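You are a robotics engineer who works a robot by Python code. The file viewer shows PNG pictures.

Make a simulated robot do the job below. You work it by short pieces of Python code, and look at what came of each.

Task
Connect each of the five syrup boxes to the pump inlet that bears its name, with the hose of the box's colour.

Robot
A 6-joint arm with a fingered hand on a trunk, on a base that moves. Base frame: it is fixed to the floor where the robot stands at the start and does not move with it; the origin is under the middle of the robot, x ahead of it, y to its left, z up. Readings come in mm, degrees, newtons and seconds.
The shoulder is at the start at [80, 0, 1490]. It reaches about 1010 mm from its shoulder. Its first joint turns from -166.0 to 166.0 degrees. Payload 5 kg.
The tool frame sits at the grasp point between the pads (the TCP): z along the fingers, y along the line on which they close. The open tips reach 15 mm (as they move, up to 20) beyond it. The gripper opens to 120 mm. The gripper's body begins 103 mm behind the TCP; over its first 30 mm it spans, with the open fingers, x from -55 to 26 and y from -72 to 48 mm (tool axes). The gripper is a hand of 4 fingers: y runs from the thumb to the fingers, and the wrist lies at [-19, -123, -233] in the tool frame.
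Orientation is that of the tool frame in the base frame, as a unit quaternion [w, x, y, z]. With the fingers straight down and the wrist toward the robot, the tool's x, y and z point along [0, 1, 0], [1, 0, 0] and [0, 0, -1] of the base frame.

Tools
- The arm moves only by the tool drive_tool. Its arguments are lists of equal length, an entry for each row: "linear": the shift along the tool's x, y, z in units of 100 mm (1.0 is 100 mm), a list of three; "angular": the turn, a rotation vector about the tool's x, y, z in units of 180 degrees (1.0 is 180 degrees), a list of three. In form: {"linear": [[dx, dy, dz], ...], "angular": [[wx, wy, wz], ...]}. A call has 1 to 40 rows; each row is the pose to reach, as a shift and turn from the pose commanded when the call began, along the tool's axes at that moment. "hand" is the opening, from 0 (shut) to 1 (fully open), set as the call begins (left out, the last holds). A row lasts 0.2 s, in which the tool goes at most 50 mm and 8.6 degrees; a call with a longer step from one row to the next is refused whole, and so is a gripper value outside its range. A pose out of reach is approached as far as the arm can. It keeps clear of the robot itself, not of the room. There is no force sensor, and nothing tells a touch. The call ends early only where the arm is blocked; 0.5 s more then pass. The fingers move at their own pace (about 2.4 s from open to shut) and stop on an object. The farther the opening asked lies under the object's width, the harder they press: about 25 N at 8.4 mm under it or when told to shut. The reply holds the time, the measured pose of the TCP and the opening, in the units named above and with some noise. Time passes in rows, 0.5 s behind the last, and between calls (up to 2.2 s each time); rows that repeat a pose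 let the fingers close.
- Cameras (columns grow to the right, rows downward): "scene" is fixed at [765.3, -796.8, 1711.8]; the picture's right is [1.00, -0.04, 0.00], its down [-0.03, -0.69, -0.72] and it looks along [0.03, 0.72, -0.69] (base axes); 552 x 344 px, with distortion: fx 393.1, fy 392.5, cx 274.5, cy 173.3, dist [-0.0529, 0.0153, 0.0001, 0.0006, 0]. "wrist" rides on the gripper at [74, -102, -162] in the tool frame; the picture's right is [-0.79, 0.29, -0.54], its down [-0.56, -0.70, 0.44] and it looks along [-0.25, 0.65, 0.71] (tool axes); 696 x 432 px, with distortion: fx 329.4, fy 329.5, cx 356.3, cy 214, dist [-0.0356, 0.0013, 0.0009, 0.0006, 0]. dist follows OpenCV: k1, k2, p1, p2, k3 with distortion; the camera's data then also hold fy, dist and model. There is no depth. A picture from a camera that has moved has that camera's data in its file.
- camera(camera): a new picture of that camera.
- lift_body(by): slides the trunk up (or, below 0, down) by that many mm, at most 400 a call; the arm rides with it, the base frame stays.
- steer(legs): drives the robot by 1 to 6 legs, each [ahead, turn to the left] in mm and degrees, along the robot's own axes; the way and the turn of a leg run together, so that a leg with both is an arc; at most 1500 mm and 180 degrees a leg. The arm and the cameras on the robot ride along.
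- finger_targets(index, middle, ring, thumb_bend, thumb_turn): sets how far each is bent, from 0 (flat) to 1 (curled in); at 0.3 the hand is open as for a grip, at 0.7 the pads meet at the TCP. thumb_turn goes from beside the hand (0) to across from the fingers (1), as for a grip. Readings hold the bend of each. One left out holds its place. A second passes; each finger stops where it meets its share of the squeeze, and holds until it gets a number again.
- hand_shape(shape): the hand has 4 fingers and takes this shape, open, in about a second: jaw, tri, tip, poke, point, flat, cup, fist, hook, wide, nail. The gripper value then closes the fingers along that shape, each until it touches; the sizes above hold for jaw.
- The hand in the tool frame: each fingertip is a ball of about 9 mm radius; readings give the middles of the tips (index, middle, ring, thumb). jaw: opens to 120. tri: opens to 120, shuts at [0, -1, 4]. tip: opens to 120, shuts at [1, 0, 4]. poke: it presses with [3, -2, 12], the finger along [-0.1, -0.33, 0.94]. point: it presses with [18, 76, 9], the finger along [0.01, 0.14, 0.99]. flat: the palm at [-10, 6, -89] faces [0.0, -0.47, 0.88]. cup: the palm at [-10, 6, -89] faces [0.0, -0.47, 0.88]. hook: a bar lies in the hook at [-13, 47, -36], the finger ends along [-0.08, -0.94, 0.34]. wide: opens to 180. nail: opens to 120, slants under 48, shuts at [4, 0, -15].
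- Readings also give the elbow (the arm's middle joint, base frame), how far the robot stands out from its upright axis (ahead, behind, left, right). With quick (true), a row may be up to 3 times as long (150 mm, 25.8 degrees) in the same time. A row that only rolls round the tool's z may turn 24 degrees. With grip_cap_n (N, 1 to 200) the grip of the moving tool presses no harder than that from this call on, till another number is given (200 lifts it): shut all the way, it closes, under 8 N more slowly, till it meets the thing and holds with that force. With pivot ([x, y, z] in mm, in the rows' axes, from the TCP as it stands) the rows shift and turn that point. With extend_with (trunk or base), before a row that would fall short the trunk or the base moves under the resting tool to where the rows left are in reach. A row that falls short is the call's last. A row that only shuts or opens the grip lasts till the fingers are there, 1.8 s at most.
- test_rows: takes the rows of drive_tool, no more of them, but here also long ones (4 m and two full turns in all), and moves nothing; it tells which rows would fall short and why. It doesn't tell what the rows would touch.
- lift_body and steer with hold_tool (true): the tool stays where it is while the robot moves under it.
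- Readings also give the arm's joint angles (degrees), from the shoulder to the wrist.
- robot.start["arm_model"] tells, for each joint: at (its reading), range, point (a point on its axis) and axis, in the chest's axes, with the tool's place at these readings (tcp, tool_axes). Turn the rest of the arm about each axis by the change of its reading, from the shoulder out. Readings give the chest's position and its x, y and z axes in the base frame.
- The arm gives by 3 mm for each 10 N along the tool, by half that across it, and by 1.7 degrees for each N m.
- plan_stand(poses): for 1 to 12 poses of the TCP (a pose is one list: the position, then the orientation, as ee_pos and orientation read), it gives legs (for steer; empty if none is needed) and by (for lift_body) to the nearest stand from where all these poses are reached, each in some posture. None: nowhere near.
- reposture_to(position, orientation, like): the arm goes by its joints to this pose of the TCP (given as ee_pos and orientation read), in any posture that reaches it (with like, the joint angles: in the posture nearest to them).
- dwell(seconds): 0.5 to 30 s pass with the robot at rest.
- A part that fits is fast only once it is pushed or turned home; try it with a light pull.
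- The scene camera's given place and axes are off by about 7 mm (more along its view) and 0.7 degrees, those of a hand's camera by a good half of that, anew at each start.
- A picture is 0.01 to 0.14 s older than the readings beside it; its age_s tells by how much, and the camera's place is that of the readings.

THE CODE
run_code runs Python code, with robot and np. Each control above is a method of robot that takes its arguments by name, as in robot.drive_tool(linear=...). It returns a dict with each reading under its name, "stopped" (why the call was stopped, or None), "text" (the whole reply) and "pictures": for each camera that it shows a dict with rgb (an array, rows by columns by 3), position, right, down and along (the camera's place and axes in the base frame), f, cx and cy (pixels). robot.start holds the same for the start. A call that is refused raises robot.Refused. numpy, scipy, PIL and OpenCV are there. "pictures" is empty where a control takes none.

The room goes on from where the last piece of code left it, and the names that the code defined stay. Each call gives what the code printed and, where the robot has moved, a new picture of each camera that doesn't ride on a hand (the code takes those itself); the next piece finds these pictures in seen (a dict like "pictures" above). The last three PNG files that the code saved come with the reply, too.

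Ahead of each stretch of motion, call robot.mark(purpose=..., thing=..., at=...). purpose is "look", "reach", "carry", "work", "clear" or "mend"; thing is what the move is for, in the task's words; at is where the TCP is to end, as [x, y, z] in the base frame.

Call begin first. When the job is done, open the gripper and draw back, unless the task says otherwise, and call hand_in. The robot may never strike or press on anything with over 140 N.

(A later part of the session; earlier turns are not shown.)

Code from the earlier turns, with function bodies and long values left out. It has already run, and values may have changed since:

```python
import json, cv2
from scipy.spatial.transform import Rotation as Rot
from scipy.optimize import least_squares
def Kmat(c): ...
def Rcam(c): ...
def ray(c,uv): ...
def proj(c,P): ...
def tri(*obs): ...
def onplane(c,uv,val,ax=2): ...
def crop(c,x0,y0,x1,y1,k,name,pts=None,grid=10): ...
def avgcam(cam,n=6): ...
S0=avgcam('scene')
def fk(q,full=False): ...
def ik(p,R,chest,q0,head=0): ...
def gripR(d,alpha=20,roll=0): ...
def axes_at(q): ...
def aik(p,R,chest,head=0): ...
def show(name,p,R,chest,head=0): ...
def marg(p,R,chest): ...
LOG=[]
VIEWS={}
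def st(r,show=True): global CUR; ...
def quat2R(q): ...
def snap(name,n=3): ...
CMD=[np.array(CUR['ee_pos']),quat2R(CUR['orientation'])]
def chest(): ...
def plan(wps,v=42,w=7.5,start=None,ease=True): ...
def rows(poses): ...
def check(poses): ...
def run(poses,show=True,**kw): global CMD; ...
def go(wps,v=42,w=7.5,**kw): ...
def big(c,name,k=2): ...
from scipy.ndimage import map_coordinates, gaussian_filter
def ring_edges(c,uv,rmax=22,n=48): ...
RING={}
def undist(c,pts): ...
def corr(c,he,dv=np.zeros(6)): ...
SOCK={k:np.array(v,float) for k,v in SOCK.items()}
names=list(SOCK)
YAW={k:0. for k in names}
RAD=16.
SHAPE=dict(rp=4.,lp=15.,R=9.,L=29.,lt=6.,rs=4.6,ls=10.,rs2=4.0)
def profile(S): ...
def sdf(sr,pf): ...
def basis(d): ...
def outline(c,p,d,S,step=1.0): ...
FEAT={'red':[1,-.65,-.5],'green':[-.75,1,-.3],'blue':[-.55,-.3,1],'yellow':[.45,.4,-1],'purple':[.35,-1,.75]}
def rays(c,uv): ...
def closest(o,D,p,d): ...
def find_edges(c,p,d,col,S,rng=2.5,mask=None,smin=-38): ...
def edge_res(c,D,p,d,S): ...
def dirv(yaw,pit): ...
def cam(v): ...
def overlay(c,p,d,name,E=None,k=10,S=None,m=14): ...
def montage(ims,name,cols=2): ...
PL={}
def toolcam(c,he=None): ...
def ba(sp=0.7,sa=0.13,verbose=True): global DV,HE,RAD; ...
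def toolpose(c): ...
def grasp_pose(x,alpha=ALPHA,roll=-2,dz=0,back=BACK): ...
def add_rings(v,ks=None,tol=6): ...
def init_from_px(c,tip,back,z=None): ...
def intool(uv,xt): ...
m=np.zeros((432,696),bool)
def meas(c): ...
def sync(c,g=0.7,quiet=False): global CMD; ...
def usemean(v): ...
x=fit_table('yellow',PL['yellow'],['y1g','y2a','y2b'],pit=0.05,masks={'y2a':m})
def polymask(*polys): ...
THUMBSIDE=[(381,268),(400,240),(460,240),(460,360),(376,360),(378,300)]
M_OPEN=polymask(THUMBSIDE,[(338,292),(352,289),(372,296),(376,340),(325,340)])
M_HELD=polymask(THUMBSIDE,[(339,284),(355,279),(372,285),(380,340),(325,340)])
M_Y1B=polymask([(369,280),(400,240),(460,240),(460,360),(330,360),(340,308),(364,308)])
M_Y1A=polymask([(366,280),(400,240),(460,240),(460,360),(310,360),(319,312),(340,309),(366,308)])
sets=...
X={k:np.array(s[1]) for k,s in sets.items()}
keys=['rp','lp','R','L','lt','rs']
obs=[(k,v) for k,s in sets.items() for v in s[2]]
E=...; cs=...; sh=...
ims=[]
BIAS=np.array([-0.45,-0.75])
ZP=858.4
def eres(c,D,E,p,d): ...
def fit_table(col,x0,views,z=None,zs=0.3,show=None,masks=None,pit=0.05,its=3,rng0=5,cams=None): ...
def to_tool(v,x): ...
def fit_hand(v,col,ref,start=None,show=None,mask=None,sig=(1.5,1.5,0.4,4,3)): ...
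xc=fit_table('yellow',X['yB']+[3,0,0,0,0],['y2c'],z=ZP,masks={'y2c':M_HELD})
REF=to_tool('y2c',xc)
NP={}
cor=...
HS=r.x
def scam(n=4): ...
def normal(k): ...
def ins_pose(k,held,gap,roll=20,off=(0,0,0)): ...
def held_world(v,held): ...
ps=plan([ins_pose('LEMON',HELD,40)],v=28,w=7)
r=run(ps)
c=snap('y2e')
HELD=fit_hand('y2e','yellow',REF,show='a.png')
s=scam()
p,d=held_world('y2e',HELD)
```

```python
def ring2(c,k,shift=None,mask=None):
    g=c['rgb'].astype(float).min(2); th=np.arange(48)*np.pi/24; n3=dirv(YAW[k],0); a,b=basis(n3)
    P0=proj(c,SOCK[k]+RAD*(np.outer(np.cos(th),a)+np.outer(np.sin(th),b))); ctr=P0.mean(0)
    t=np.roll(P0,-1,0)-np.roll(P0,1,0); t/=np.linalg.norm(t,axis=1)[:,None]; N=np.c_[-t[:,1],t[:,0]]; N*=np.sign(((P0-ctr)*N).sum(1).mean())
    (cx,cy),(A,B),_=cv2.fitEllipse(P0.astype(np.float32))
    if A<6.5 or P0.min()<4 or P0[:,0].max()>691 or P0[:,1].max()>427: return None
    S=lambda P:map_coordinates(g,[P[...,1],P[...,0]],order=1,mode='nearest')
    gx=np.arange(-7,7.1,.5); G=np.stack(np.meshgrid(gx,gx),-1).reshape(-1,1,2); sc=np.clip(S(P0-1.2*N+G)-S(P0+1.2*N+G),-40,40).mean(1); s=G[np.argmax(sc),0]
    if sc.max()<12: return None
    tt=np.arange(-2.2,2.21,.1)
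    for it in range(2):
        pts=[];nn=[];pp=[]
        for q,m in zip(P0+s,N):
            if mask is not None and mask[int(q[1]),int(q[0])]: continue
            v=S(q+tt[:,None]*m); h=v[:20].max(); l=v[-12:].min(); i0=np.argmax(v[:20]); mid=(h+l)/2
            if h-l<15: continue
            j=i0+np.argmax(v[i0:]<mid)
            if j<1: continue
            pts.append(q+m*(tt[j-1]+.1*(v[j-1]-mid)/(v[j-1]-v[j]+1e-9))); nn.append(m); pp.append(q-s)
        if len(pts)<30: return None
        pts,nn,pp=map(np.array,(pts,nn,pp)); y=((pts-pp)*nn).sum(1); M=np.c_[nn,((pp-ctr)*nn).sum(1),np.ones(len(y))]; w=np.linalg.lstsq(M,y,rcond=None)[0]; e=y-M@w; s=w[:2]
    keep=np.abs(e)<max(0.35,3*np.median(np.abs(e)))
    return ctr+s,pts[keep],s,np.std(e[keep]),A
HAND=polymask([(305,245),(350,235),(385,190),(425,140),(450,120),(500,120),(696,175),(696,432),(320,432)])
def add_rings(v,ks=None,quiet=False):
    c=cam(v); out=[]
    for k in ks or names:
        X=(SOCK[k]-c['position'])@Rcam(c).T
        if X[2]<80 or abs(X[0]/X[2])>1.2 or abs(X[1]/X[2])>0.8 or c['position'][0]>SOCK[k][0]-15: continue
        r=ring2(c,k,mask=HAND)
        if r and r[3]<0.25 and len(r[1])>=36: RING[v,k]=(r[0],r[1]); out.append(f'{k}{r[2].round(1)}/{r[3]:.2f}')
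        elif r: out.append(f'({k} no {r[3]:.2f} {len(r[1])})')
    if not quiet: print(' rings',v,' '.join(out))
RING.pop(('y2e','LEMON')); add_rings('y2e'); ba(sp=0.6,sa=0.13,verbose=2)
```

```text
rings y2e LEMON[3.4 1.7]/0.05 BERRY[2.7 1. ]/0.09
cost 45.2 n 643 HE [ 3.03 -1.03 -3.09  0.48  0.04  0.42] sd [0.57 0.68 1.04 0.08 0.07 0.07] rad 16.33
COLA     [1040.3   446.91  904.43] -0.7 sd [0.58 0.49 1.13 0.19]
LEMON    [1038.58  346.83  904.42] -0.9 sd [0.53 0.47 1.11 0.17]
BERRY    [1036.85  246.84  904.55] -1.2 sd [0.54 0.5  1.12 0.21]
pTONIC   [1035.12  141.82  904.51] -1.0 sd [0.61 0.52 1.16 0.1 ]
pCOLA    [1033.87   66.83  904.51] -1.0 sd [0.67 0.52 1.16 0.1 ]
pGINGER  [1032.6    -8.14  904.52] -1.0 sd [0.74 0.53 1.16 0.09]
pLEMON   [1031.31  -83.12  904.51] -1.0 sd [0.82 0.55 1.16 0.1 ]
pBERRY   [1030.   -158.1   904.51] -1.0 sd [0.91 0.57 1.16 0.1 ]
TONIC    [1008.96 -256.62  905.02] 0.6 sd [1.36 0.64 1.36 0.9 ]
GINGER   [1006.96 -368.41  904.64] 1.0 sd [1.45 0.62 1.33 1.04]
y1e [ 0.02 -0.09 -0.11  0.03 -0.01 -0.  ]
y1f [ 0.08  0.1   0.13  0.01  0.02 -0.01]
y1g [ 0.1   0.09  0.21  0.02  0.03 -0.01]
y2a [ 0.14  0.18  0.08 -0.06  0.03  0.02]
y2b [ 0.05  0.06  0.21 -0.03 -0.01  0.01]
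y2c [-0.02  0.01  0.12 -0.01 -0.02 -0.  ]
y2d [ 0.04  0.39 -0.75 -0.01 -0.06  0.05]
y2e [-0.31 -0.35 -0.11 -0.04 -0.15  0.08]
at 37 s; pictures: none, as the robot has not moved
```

```python
def zp(): return np.mean([s[2] for s in SOCK.values()])-45.3
xc=fit_table('yellow',xc+[-1,0,1,0,0],['y2c'],z=zp(),zs=0.1,masks={'y2c':M_HELD}); REF=to_tool('y2c',xc); print(REF)
HELD=fit_hand('y2e','yellow',REF)
p,d=held_world('y2e',HELD); print('tip',p+14*d-SOCK['LEMON'],d); print(proj(s,[p+14*d,p,SOCK['LEMON']]))
def vis_pose(v):
    c=cam(v); tc=toolcam(c); M=Rcam(c).T@Rcam(tc); return c['position']-M@tc['position'],M
def vsync(v,g=1.0):
    global CMD
    p,R=vis_pose(v); e=p-CMD[0]; ea=Rot.from_matrix(R@CMD[1].T).as_rotvec()
    CMD=[CMD[0]+g*e,Rot.from_rotvec(g*ea).as_matrix()@CMD[1]]; print('vsync',e,np.degrees(ea))
vsync('y2e')
go([ins_pose('LEMON',HELD,3)],v=14); c=snap('y2f'); usemean('y2f'); add_rings('y2f')
HELD=fit_hand('y2f','yellow',REF)
p,d=held_world('y2f',HELD); print('tip',p+14*d-SOCK['LEMON'],d)
crop(c,265,205,375,310,10,'a.png',pts=proj(cam('y2f'),[p+14*d,SOCK['LEMON']]))
s=scam(); crop(s,315,90,355,130,24,'c.png',pts=proj(s,[p+14*d,p,SOCK['LEMON']]),grid=5)
```

```text
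yellow [801.52 505.29 859.27  86.05  -0.  ] rms px 0.38 [122]
(array([ 19.66,  -2.6 , -11.47]), array([0.97, 0.01, 0.25]))
y2e in hand: change along,y,z,yaw,pitch [ 0.76 -0.83  0.02 -1.05  0.6 ] tip [33.88 -3.81 -7.46] dir [96.58 -0.61 25.91] n 123 rms 0.5
tip [-37.57   1.76   1.1 ] [1.   0.03 0.03]
[[326.09 110.22]
 [322.21 110.47]
 [336.56 110.52]]
vsync [ 0.67 -0.24 -0.1 ] [ 0.01 -0.04 -0.23]
t 37.8 stopped None ee [1003.   349.2  885.5] err [-1.81 -0.22 -2.66] [0.14 0.15 0.08] w 10.9 tips [4.5, 12.6, -14.3] [4.0, -18.2, -16.4] q [9.3, 28.0, 0.0, 66.5, -21.0, -91.3, 122.2] chest z 1489.2
 rings y2f 
y2f in hand: change along,y,z,yaw,pitch [ 1.32 -1.26  0.05 -4.97 -0.2 ] tip [34.44 -6.35 -7.73] dir [96.67 -7.42 24.5 ] n 117 rms 0.6
tip [-4.27  1.91 -0.45] [1.   0.04 0.03]
at 42 s; pictures: scene, a.png, c.png
```

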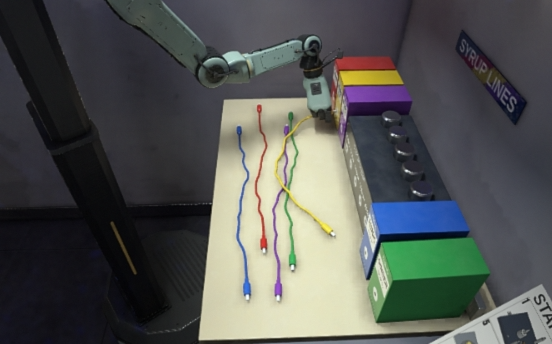

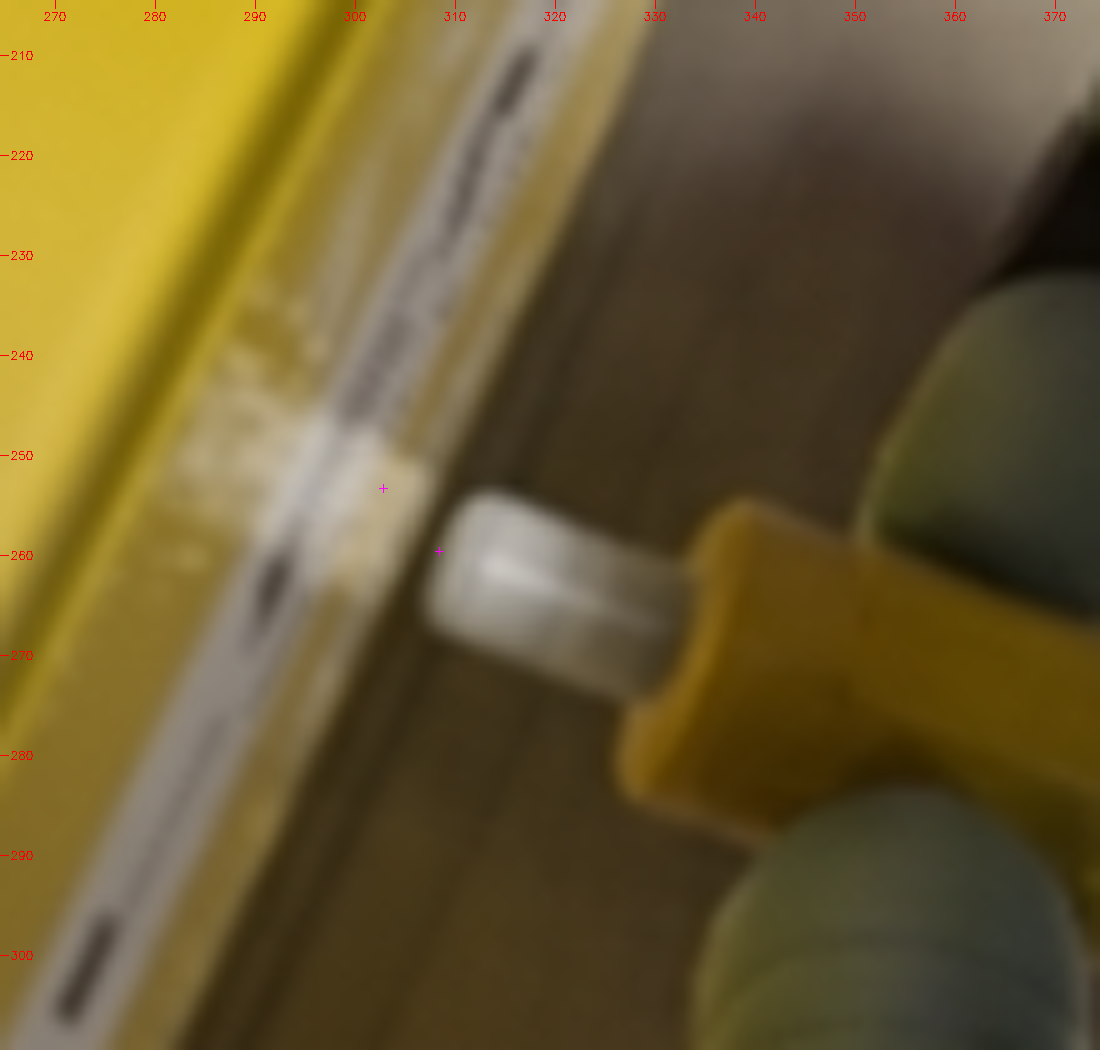

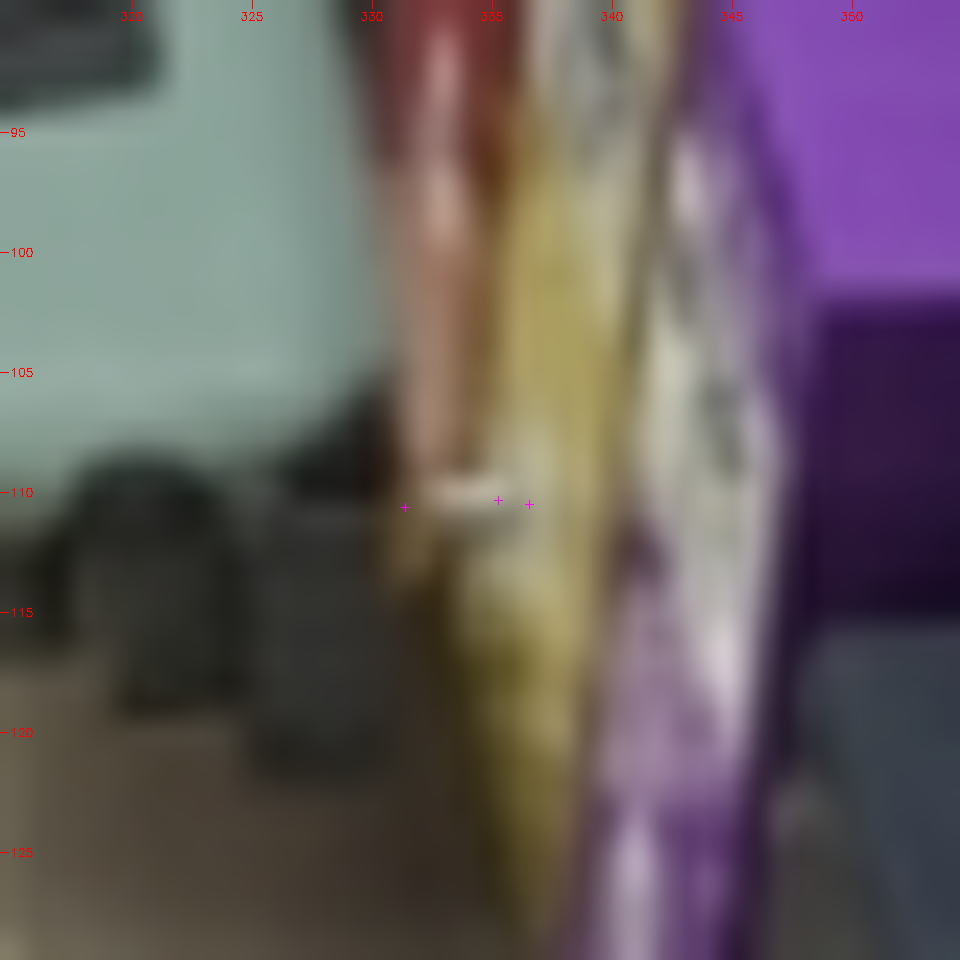

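```python
print('meas-cmd',VIEWS['y2f']['ee']-CMD[0])
vsync('y2f',0.7)
c=snap('y2g',1); HELD=fit_hand('y2g','yellow',REF,start=[1.3,-1.3,0,-5,0],show='a.png')
robot.mark(purpose='work',thing='yellow hose, plug into the LEMON box',at=ins_pose('LEMON',HELD,-14)[0].round().tolist())
ps=[ins_pose('LEMON',HELD,g) for g in (3,1.5,-1,-4,-8,-12,-15,-17)]
r=run(ps); c=snap('y2h',1); usemean('y2h'); print('meas-cmd',c['ee']-CMD[0])
H2=fit_hand('y2h','yellow',HELD)
crop(c,265,205,405,320,8,'b.png')
s=scam(1); crop(s,315,90,355,130,24,'c.png',pts=proj(s,[SOCK['LEMON']]),grid=5)
```

```text
meas-cmd [-1.86 -0.38 -1.6 ]
vsync [-1.86 -0.38 -1.6 ] [0.07 0.19 0.06]
y2g in hand: change along,y,z,yaw,pitch [ 1.99 -3.3   0.16 -5.8  -0.61] tip [35.1  -8.83 -7.68] dir [96.73 -8.85 23.77] n 121 rms 0.62
t 46.9 stopped None ee [1019.9  346.7  888. ] err [-2.77 -0.22  0.49] [-0.15 -0.03  0.19] w 9.3 tips [4.5, 12.6, -14.3] [2.6, -18.3, -17.0] q [10.3, 33.2, 0.0, 58.0, -20.0, -91.6, 125.2] chest z 1490.1
meas-cmd [-3.6  -0.14 -0.06]
Traceback (most recent call last):
  File "code35", line 8, in <module>
    H2=fit_hand('y2h','yellow',HELD)
  File "code31", line 23, in fit_hand
    E=find_edges(tc,*pose(q),col,SHAPE,rng=(5 if it==0 else 2.5),mask=M_HELD if mask is None else mask); D=rays(tc,E[:,:2])
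                                                                                                           ~~~~^^^^^^^^^^^^
  File "code14", line 25, in rays
    d=np.c_[undist(c,uv),np.ones(len(uv))]@Rcam(c); return d/np.linalg.norm(d,axis=1)[:,None]
            ~~~~~~^^^^^^
  File "code13", line 2, in undist
    def undist(c,pts): return cv2.undistortPoints(np.array(pts,float).reshape(-1,1,2),Kmat(c),np.array(c['dist'],float)).reshape(-1,2)
                              ~~~~~~~~~~~~~~~~~~~^^^^^^^^^^^^^^^^^^^^^^^^^^^^^^^^^^^^^^^^^^^^^^^^^^^^^^^^^^^^^^^^^^^^^^^
cv2.error: OpenCV(4.12.0) /io/opencv/modules/calib3d/src/undistort.dispatch.cpp:347: error: (-215:Assertion failed) CV_IS_MAT(_src) && CV_IS_MAT(_dst) && (_src->rows == 1 || _src->cols == 1) && (_dst->rows == 1 || _dst->cols == 1) && _src->cols + _src->rows - 1 == _dst->rows + _dst->cols - 1 && (CV_MAT_TYPE(_src->type) == CV_32FC2 || CV_MAT_TYPE(_src->type) == CV_64FC2) && (CV_MAT_TYPE(_dst->type) == CV_32FC2 || CV_MAT_TYPE(_dst->type) == CV_64FC2) in function 'cvUndistortPointsInternal'
at 47 s; pictures: scene, a.png
```

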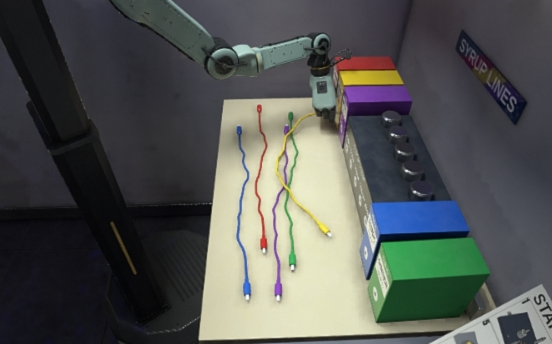

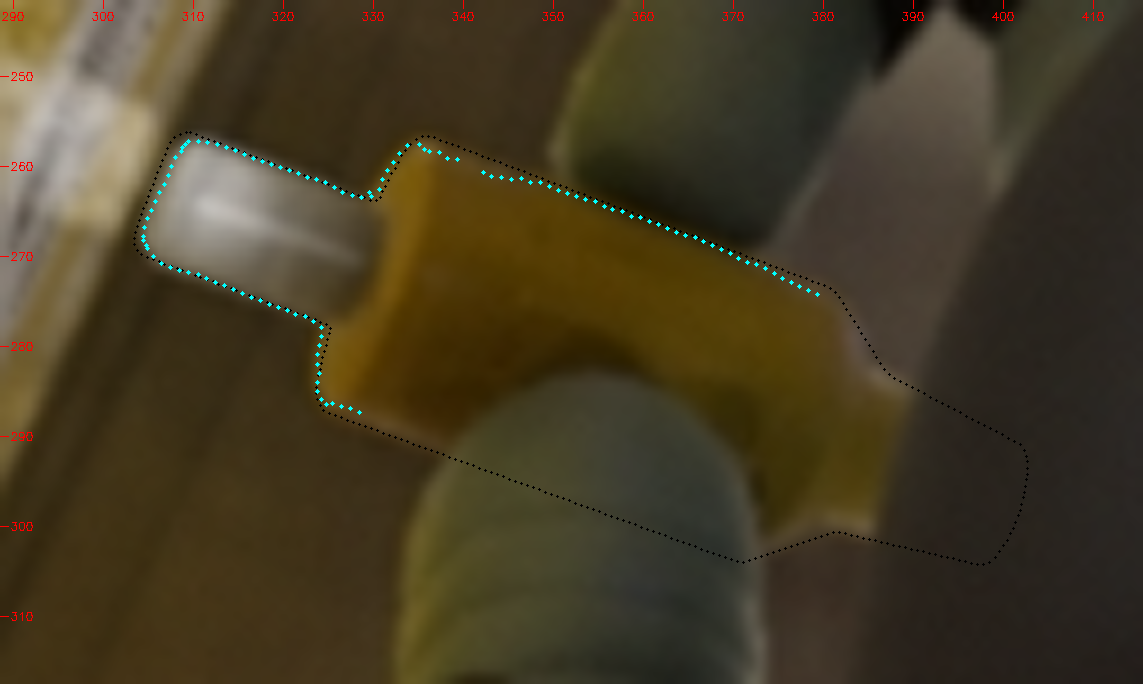

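```python
c=VIEWS['y2h']; big(c,'a.png')
s=corr(seen['scene'],HS); crop(s,305,90,355,135,20,'c.png',pts=proj(s,[SOCK['LEMON']]),grid=5)
print(LOG[-1])
```

```text
{'stopped': None, 'time': 46.9, 'ee_pos': [1019.9, 346.7, 888.0], 'orientation': [-0.165, 0.977, -0.07, 0.112], 'gripper_width': 9.3, 'shape': 'nail', 'bend': [0.74, 1.0, 1.0, 0.48, 1.0], 'fingertips': [[4.5, 12.6, -14.3], [-11.3, -3.2, -68.9], [-33.3, -3.9, -77.7], [2.6, -18.3, -17.0]], 'joint angles': [10.3, 33.2, 0.0, 58.0, -20.0, -91.6, 125.2], 'elbow': [645.6, 254.3, 1171.1], "joints allow a turn about the tool's z of": [40.0, -220.0], 'trunk travel left (down, up)': [-769.0, 71.0], 'robot x, y, heading': [346.2, 104.9, 34.2], 'stands out': [766.0, 296.0, 338.0, 338.0], 'chest position': [346.2, 105.7, 1490.1], 'chest axes': [[0.827, 0.5623, 0.0007], [-0.5623, 0.827, -0.0005], [-0.0009, 0.0, 1.0]]}
at 47 s; pictures: a.png, c.png
```

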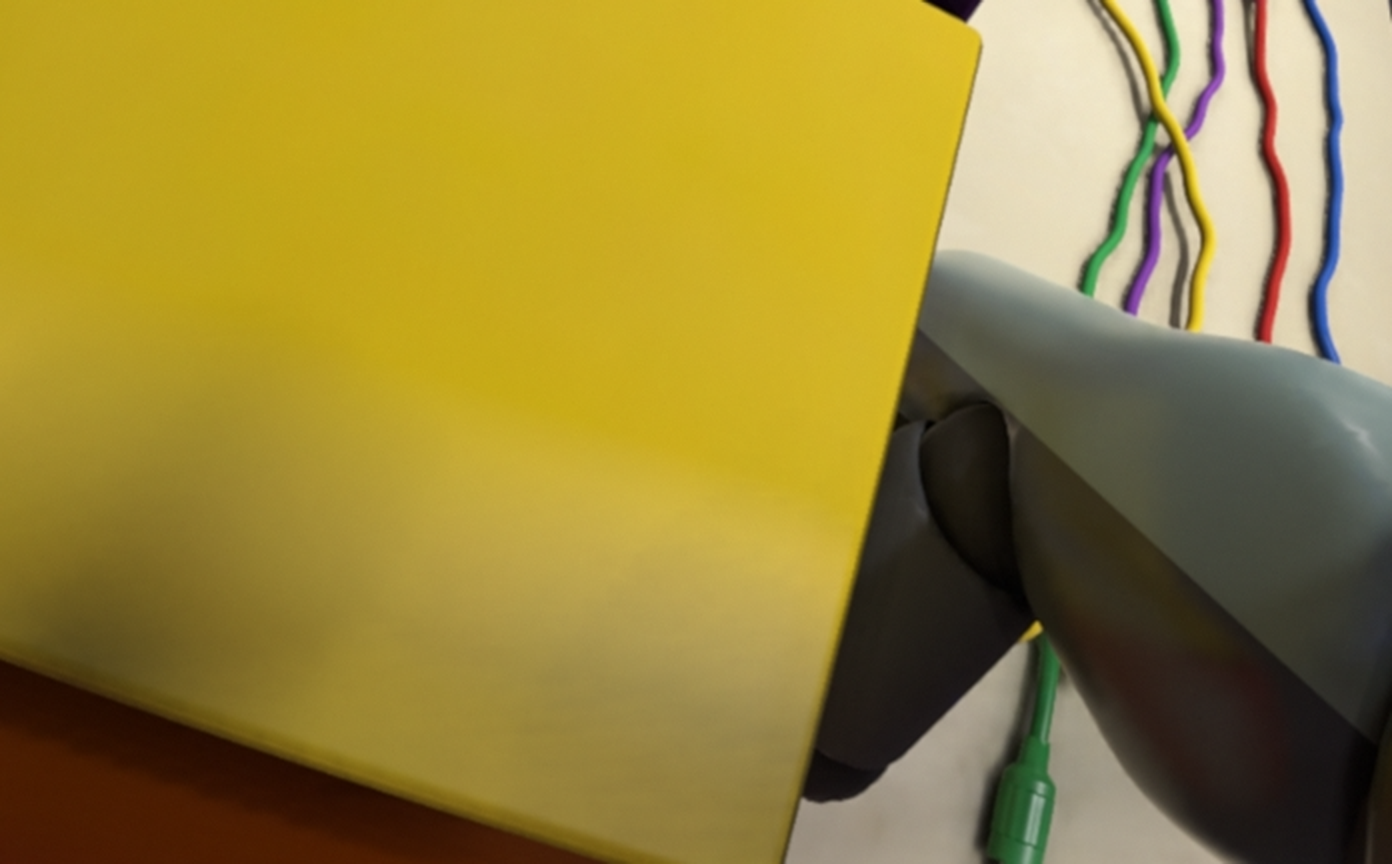

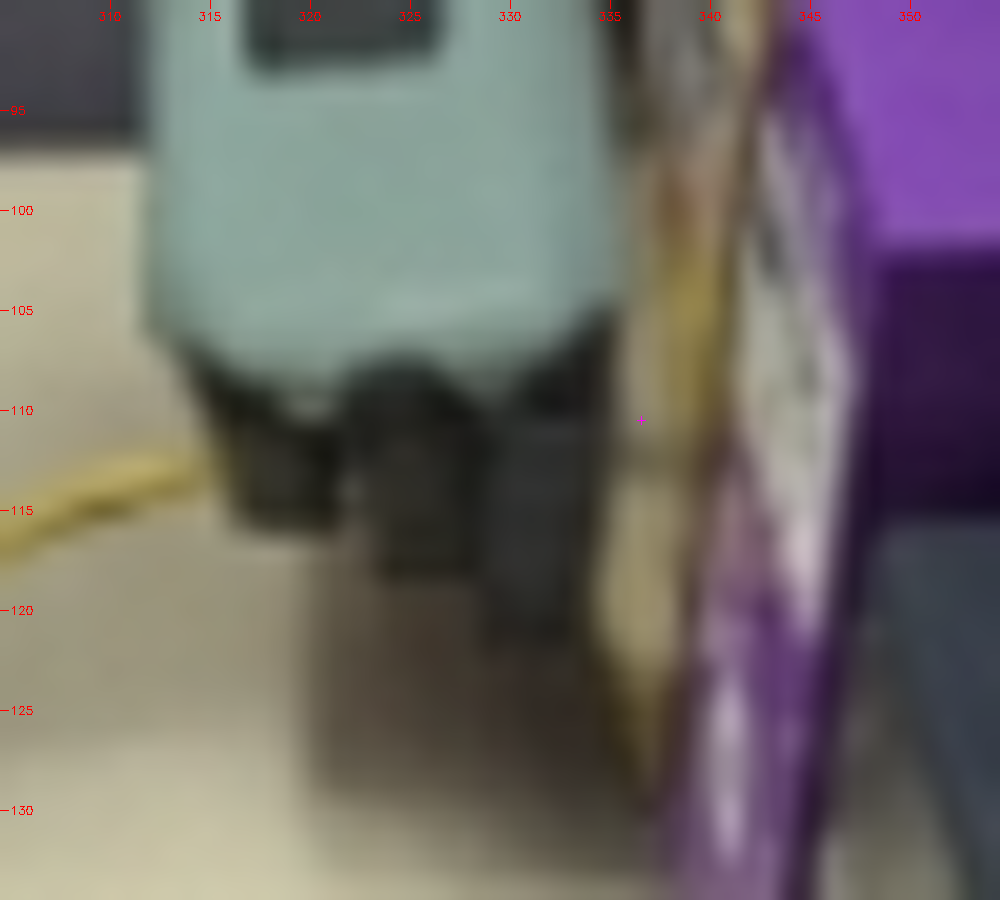

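```python
s=scam(4); crop(s,322,98,348,124,40,'c.png',pts=proj(s,[SOCK['LEMON'],SOCK['LEMON']-[14,0,0]]),grid=2)
c=snap('y2i',1); crop(c,380,250,600,432,6,'a.png')
```

```text
at 47 s; pictures: c.png, a.png
```

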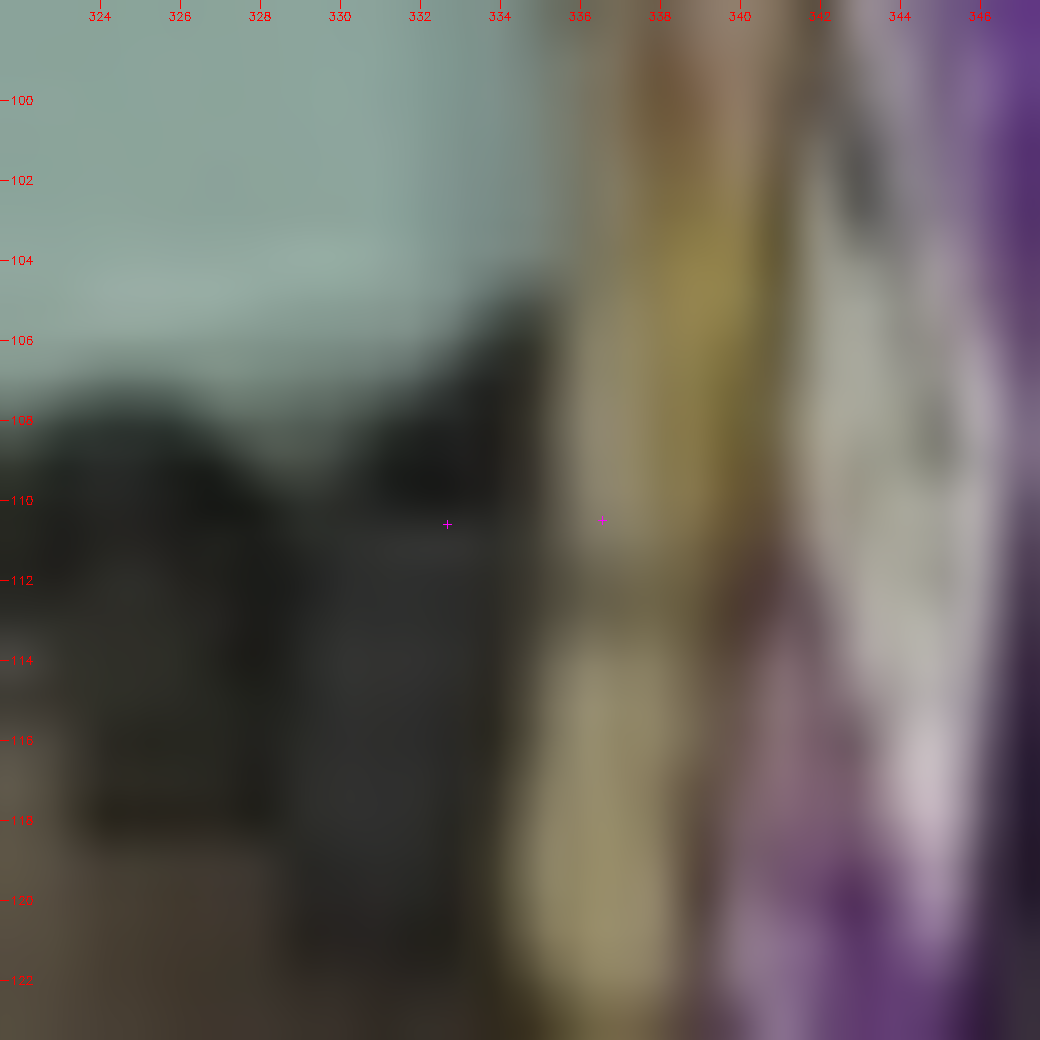

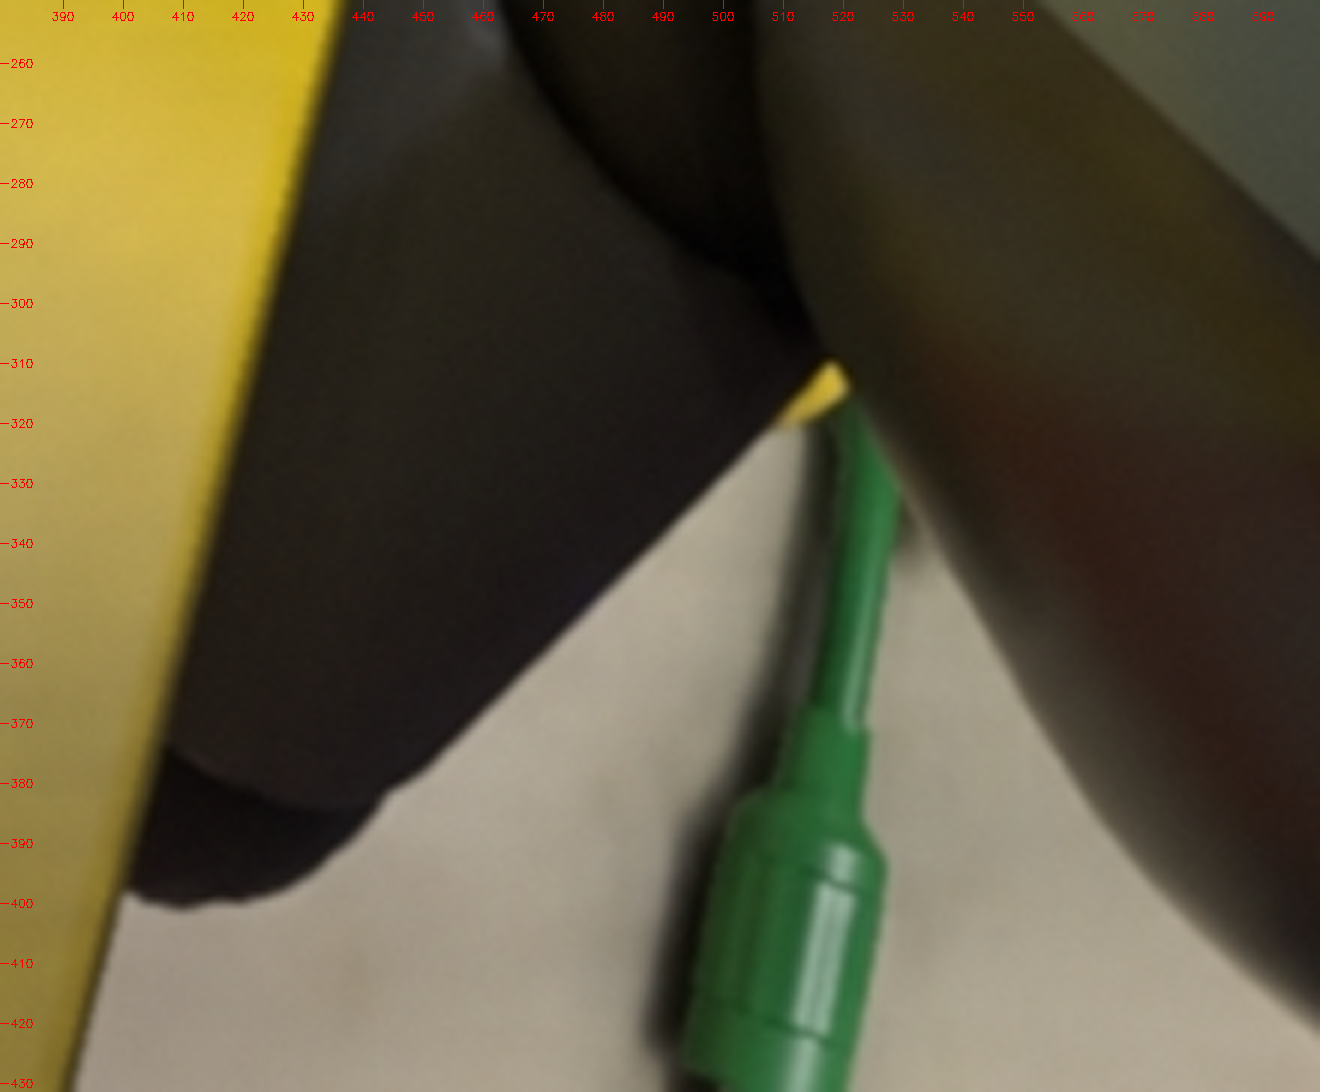

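```python
p0,R0=CMD; n=normal('LEMON')
r=run([(p0-4*n,R0),(p0-8*n,R0)]); print(r['fingertips']); c=snap('y2j',1); usemean('y2j'); print('meas-cmd',c['ee']-CMD[0])
s=scam(1); crop(s,322,98,348,124,40,'c.png',pts=proj(s,[SOCK['LEMON'],SOCK['LEMON']-[14,0,0]]),grid=2); crop(c,280,200,600,432,4,'a.png')
```

```text
t 47.8 stopped None ee [1016.4  348.3  887.7] err [1.73 1.26 0.19] [-0.05 -0.06  0.31] w 9.1 tips [5.1, 12.1, -13.9] [4.5, -18.5, -16.1] q [10.0, 32.2, 0.0, 60.0, -20.0, -92.3, 125.3] chest z 1490.0
[[5.1, 12.1, -13.9], [-11.3, -3.2, -68.9], [-33.3, -3.9, -77.7], [4.5, -18.5, -16.1]]
meas-cmd [1.24 1.05 0.38]
at 49 s; pictures: scene, c.png, a.png
```

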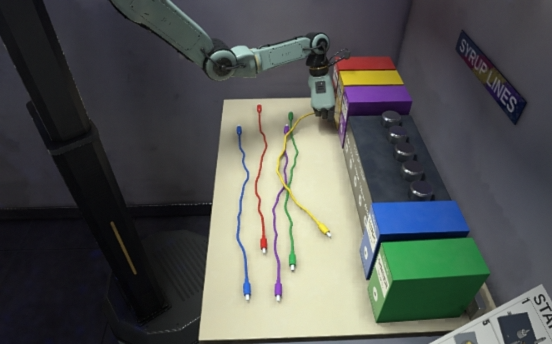

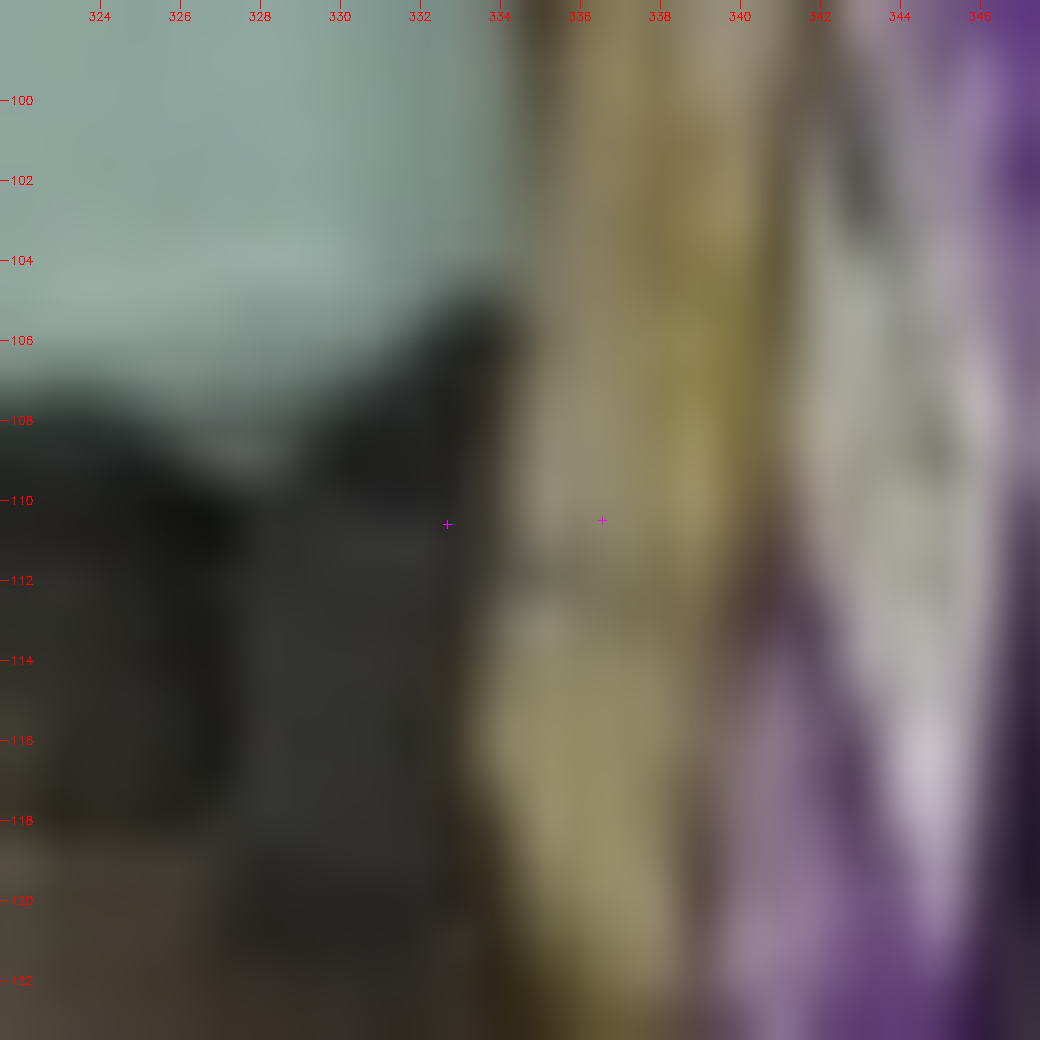

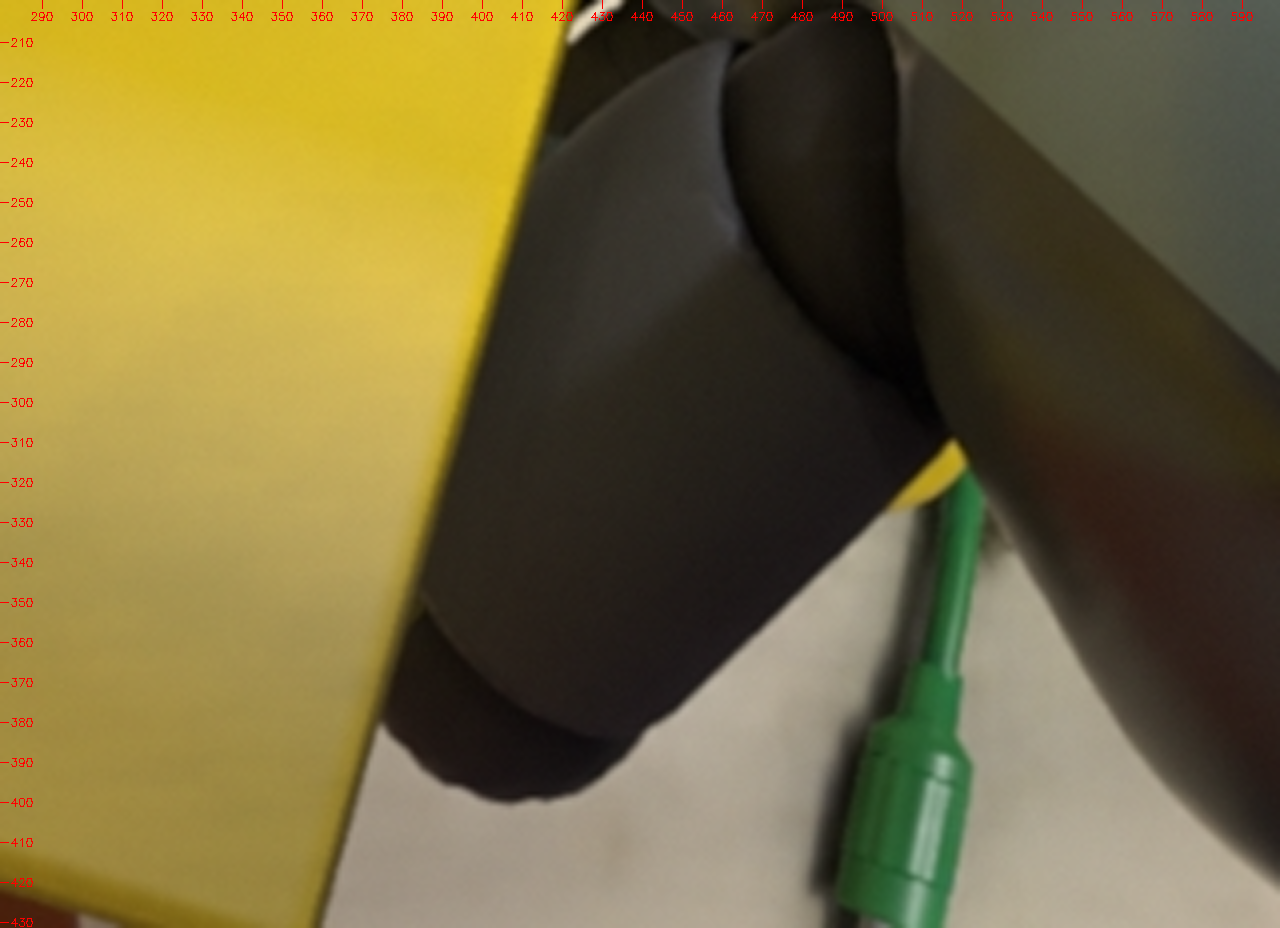

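```python
import time
def contour(c,p,d,Rm=None):
    "model edge points (3D), outward directions (3D) and kind: 0 pin, 1 body"
    S=SHAPE; v=c['position']-p; a=v-(v@d)*d; dist=np.linalg.norm(a); a/=dist; b=np.cross(d,a); P=[];N=[];K=[]
    def side(ss,rr,kind,slope=0):
        for sg in (1,-1):
            ca=(rr/dist)[:,None]; e=ca*a+sg*np.sqrt(1-ca*ca)*b; P.append(p+ss[:,None]*d+rr[:,None]*e); N.append(e-slope*d); K.append(np.full(len(ss),kind))
    ss=np.linspace(3,S['lp']-1.5,12); side(ss,ss*0+S['rp'],0)
    ss=np.linspace(-S['L']+1,-1.2,30); side(ss,ss*0+S['R'],1)
    ss=np.linspace(-S['L']-S['lt']+1,-S['L']-1,5); side(ss,np.interp(ss,[-S['L']-S['lt'],-S['L']],[S['rs'],S['R']]),1,0.73)
    def rim(s,r,lat,kind):
        sg=-np.sign(v@d-s); lat=np.array(lat); e=(lat/r)[:,None]*b+sg*np.sqrt(1-(lat/r)**2)[:,None]*a; P.append(p+s*d+r*e); N.append(np.tile(d,(len(lat),1))); K.append(np.full(len(lat),kind))
    rim(S['lp'],S['rp']-.5,np.linspace(-2.6,2.6,7),0); rim(0,S['R']-.4,[-7.5,-6.8,-6.1,-5.4,5.4,6.1,6.8,7.5],1)
    return np.concatenate(P),np.concatenate(N),np.concatenate(K)
def track(c,pose,q0,sig,col,mask=None,rngs=(6,3,2,2),w=0.3,qprior=None):
    Rm=Rcam(c); o=np.array(c['position']); k1=c['dist'][0]
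    def pj(P):
        X=(P-o)@Rm.T; x=X[:,0]/X[:,2]; y=X[:,1]/X[:,2]; k1,k2,p1,p2,k3=c['dist']; r2=x*x+y*y; g=1+k1*r2+k2*r2*r2
        return np.stack([c['f']*(x*g+2*p1*x*y+p2*(r2+2*x*x))+c['cx'],c['fy']*(y*g+p1*(r2+2*y*y)+2*p2*x*y)+c['cy']],1)
    img=c['rgb'].astype(np.float32); fs=[img[...,2]-0.3*img[...,0],img@np.array(FEAT[col],np.float32)]; q=np.array(q0,float); sig=np.array(sig,float); qp=np.zeros(len(q)) if qprior is None else np.array(qprior)
    for rng in rngs:
        P,N,K=contour(c,*pose(q)); U=pj(P); n=pj(P+.1*N)-U; n/=np.linalg.norm(n,axis=1)[:,None]
        tt=np.arange(-rng-1,rng+1.01,.2); XY=U[:,None]+tt[None,:,None]*n[:,None]
        V=np.where(K[:,None]==0,*[map_coordinates(f,[XY[...,1],XY[...,0]],order=1,mode='nearest') for f in fs]); G=V[:,:-8]-V[:,8:]; tg=tt[4:-4]; j=G.argmax(1); gm=G.max(1)
        ww=np.clip(G-0.7*gm[:,None],0,None)*(np.abs(tg[None]-tg[j][:,None])<1.2); t=(ww@tg)/(ww.sum(1)+1e-9)-np.where(K==1,BIAS[0],BIAS[1]*0.8)
        ok=(gm>6)&(j>0)&(j<len(tg)-1)&(U.min(1)>4)&(U[:,0]<691)&(U[:,1]<427)
        if mask is not None: ok&=~mask[np.clip(U[:,1].round().astype(int),0,431),np.clip(U[:,0].round().astype(int),0,695)]
        J=np.stack([((pj(contour(c,*pose(q+.05*e))[0])-U)*n).sum(1)/.05 for e in np.eye(len(q))],1)[ok]; t=t[ok]; dq=np.zeros(len(q))
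        for _ in range(6):
            e=t-J@dq; W=(w/0.5)**2/(1+(e/(0.6 if rng<4 else 2.0))**2); A=J.T@(J*W[:,None])+np.diag(1/sig**2); dq=np.linalg.solve(A,J.T@(W*t)-(q-qp)/sig**2)
        q=q+dq
    return q,dict(n=int(ok.sum()),npin=int((K[ok]==0).sum()),rms=float(np.sqrt(np.median(e*e))*1.48) if len(e) else 9,E=(U[ok]+t[:,None]*n[ok]),sd=np.sqrt(np.diag(np.linalg.inv(A))))
def hand_pose_fn(ref):
    p0,d0=ref; ey=np.array([0,1.,0])-d0[1]*d0; ey/=np.linalg.norm(ey); ez=np.cross(d0,ey)
    def pose(q):
        d=d0+np.radians(q[3])*ey+np.radians(q[4])*ez; d/=np.linalg.norm(d); return p0-15*d0+q[1]*ey+q[2]*ez+(15+q[0])*d,d
    return pose
def fit_hand(v,col,ref,start=None,show=None,mask=None,sig=(3,0.4,3,5,3),quiet=False):
    tc=toolcam(VIEWS[v]); pose=hand_pose_fn(ref); q,info=track(tc,pose,np.zeros(5) if start is None else start,sig,col,M_HELD if mask is None else mask)
    p,d=pose(q); global QH,INFO; QH=q; INFO=info
    if not quiet: print(v,'in hand: along,y,z,yaw,pitch',q,'sd',info['sd'],'tip',p+14*d,'n',info['n'],info['npin'],'rms',round(info['rms'],2))
    if show: overlay(tc,p,d,show,info['E'],k=9)
    return p,d
t0=time.time()
for v in ('y2c','y2d','y2e','y2f','y2g'): fit_hand(v,'yellow',REF)
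print((time.time()-t0)/5)
robot.mark(purpose='mend',thing='yellow hose, plug that missed the LEMON box socket',at=(CMD[0]-22*n).round().tolist())
p0,R0=CMD
r=run([(p0-8*n,R0),(p0-18*n,R0),(p0-22*n,R0)],grip_cap_n=8); c=snap('y2k',1); usemean('y2k')
crop(c,250,190,420,340,7,'a.png')
```

```text
y2c in hand: along,y,z,yaw,pitch [ 0.03  0.   -0.05 -0.01  0.14] sd [0.26 0.39 0.67 1.47 2.14] tip [33.24 -2.43 -7.96] n 73 31 rms 0.25
y2d in hand: along,y,z,yaw,pitch [ 0.11 -0.02  1.09  1.44  0.54] sd [0.31 0.38 0.68 1.6  2.37] tip [32.96 -1.71 -6.64] n 73 31 rms 0.51
y2e in hand: along,y,z,yaw,pitch [ 0.74 -0.07  1.18 -1.4   0.62] sd [0.28 0.39 0.68 1.51 2.23] tip [33.55 -3.21 -6.35] n 74 31 rms 0.49
y2f in hand: along,y,z,yaw,pitch [ 1.36 -0.07  1.97 -4.8   0.5 ] sd [0.32 0.38 0.69 1.77 2.71] tip [33.9  -5.02 -5.5 ] n 77 31 rms 0.47
y2g in hand: along,y,z,yaw,pitch [ 1.82 -0.09  4.31  0.04 -0.4 ] sd [0.35 0.39 0.72 1.66 2.47] tip [33.95 -2.47 -3.57] n 43 14 rms 0.54
0.026263332366943358
t 50.0 stopped None ee [994.7 347.6 888.5] err [2.02 0.21 0.99] [ 0.18 -0.17  0.21] w 9.6 tips [4.9, 12.6, -14.3] [2.8, -17.8, -16.0] q [9.2, 28.8, 0.0, 65.9, -20.0, -94.9, 125.2] chest z 1490.0
at 51 s; pictures: scene, a.png
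```

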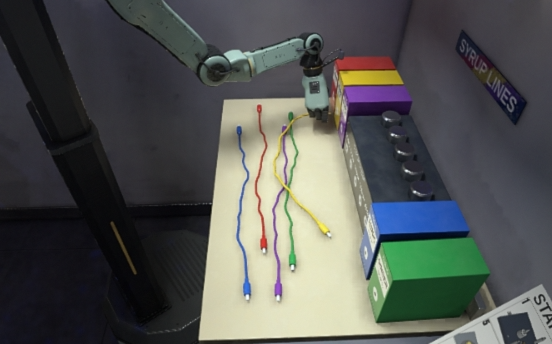

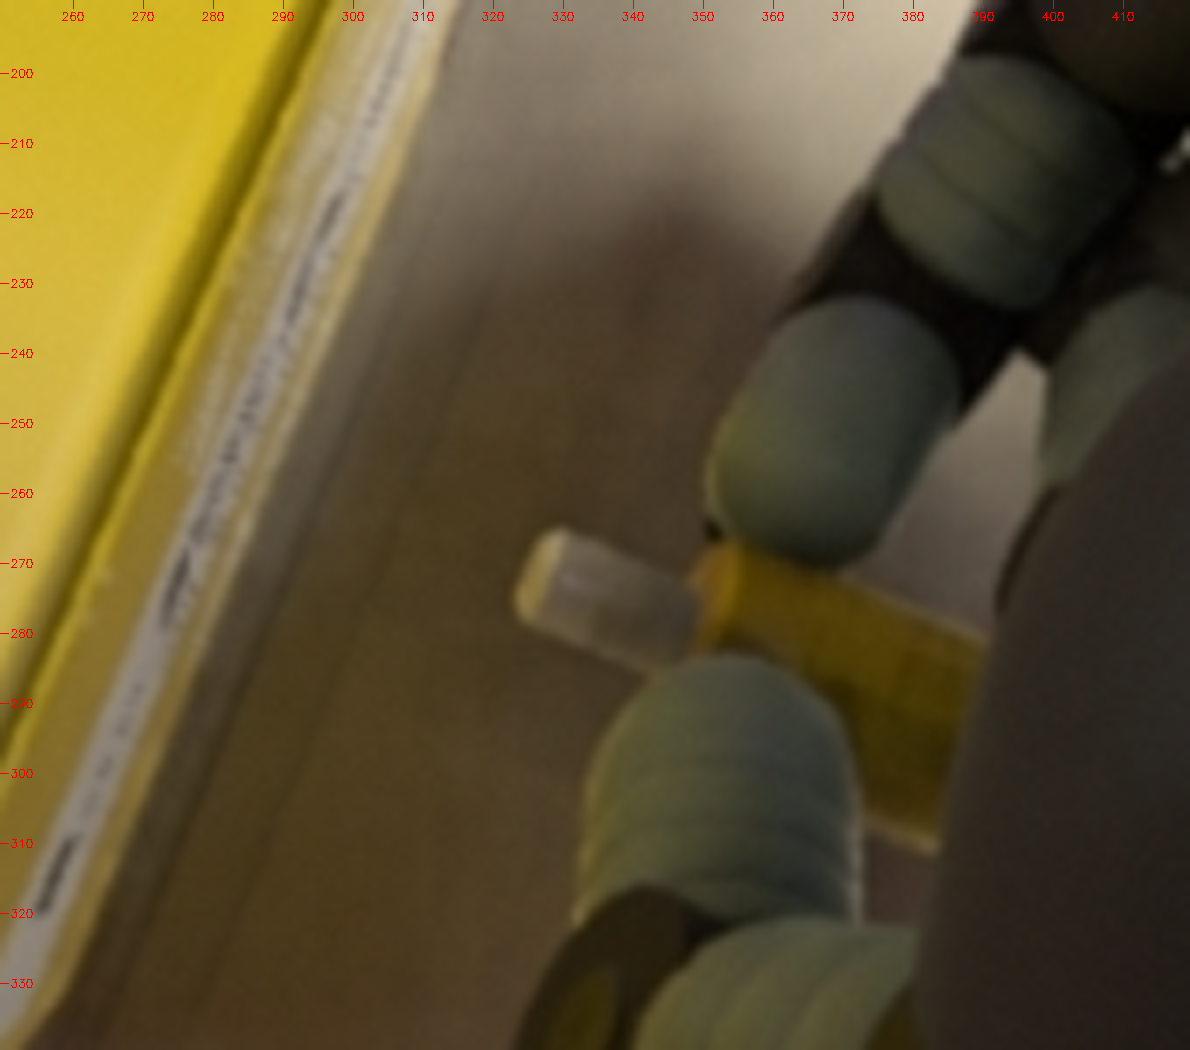

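```python
c=snap('y2l',3); usemean('y2l'); print('meas-cmd',c['ee']-CMD[0])
M2=polymask([(388,262),(400,240),(460,240),(460,360),(380,360),(382,300)],[(339,286),(355,280),(372,285),(378,340),(325,340)],[(349,255),(378,255),(378,274),(362,274),(349,268)])
tc=toolcam(c); pose=hand_pose_fn(REF)
for q0 in ([-13,0,7,-5,0],[-13,0,6,-3,3]):
    H=fit_hand('y2l','yellow',REF,start=q0,mask=M2,sig=(20,0.5,15,6,6))
g=dict(tc); g['rgb']=np.clip(c['rgb']*1.8,0,255).astype(np.uint8); overlay(g,*H,'a.png',INFO['E'],k=12)
s=scam(4); p,d=held_world('y2l',H); print('tip',p+14*d-SOCK['LEMON'],d,proj(s,[p+14*d,p,SOCK['LEMON']]))
crop(s,318,98,344,124,40,'c.png',pts=proj(s,[p+14*d,p,SOCK['LEMON']]),grid=2)
```

```text
meas-cmd [ 1.96 -0.07  1.21]
y2l in hand: along,y,z,yaw,pitch [-9.65 -0.03  8.8  -2.95  1.32] sd [0.46 0.49 0.92 2.76 4.67] tip [21.55 -3.56 -1.44] n 44 28 rms 0.39
y2l in hand: along,y,z,yaw,pitch [-9.65 -0.03  8.8  -2.95  1.31] sd [0.46 0.49 0.92 2.76 4.67] tip [21.55 -3.56 -1.44] n 44 28 rms 0.39
tip [-23.15  -0.41  -8.93] [ 1.   -0.05 -0.05] [[329.91 112.79]
 [326.03 112.63]
 [336.56 110.52]]
at 56 s; pictures: a.png, c.png
```

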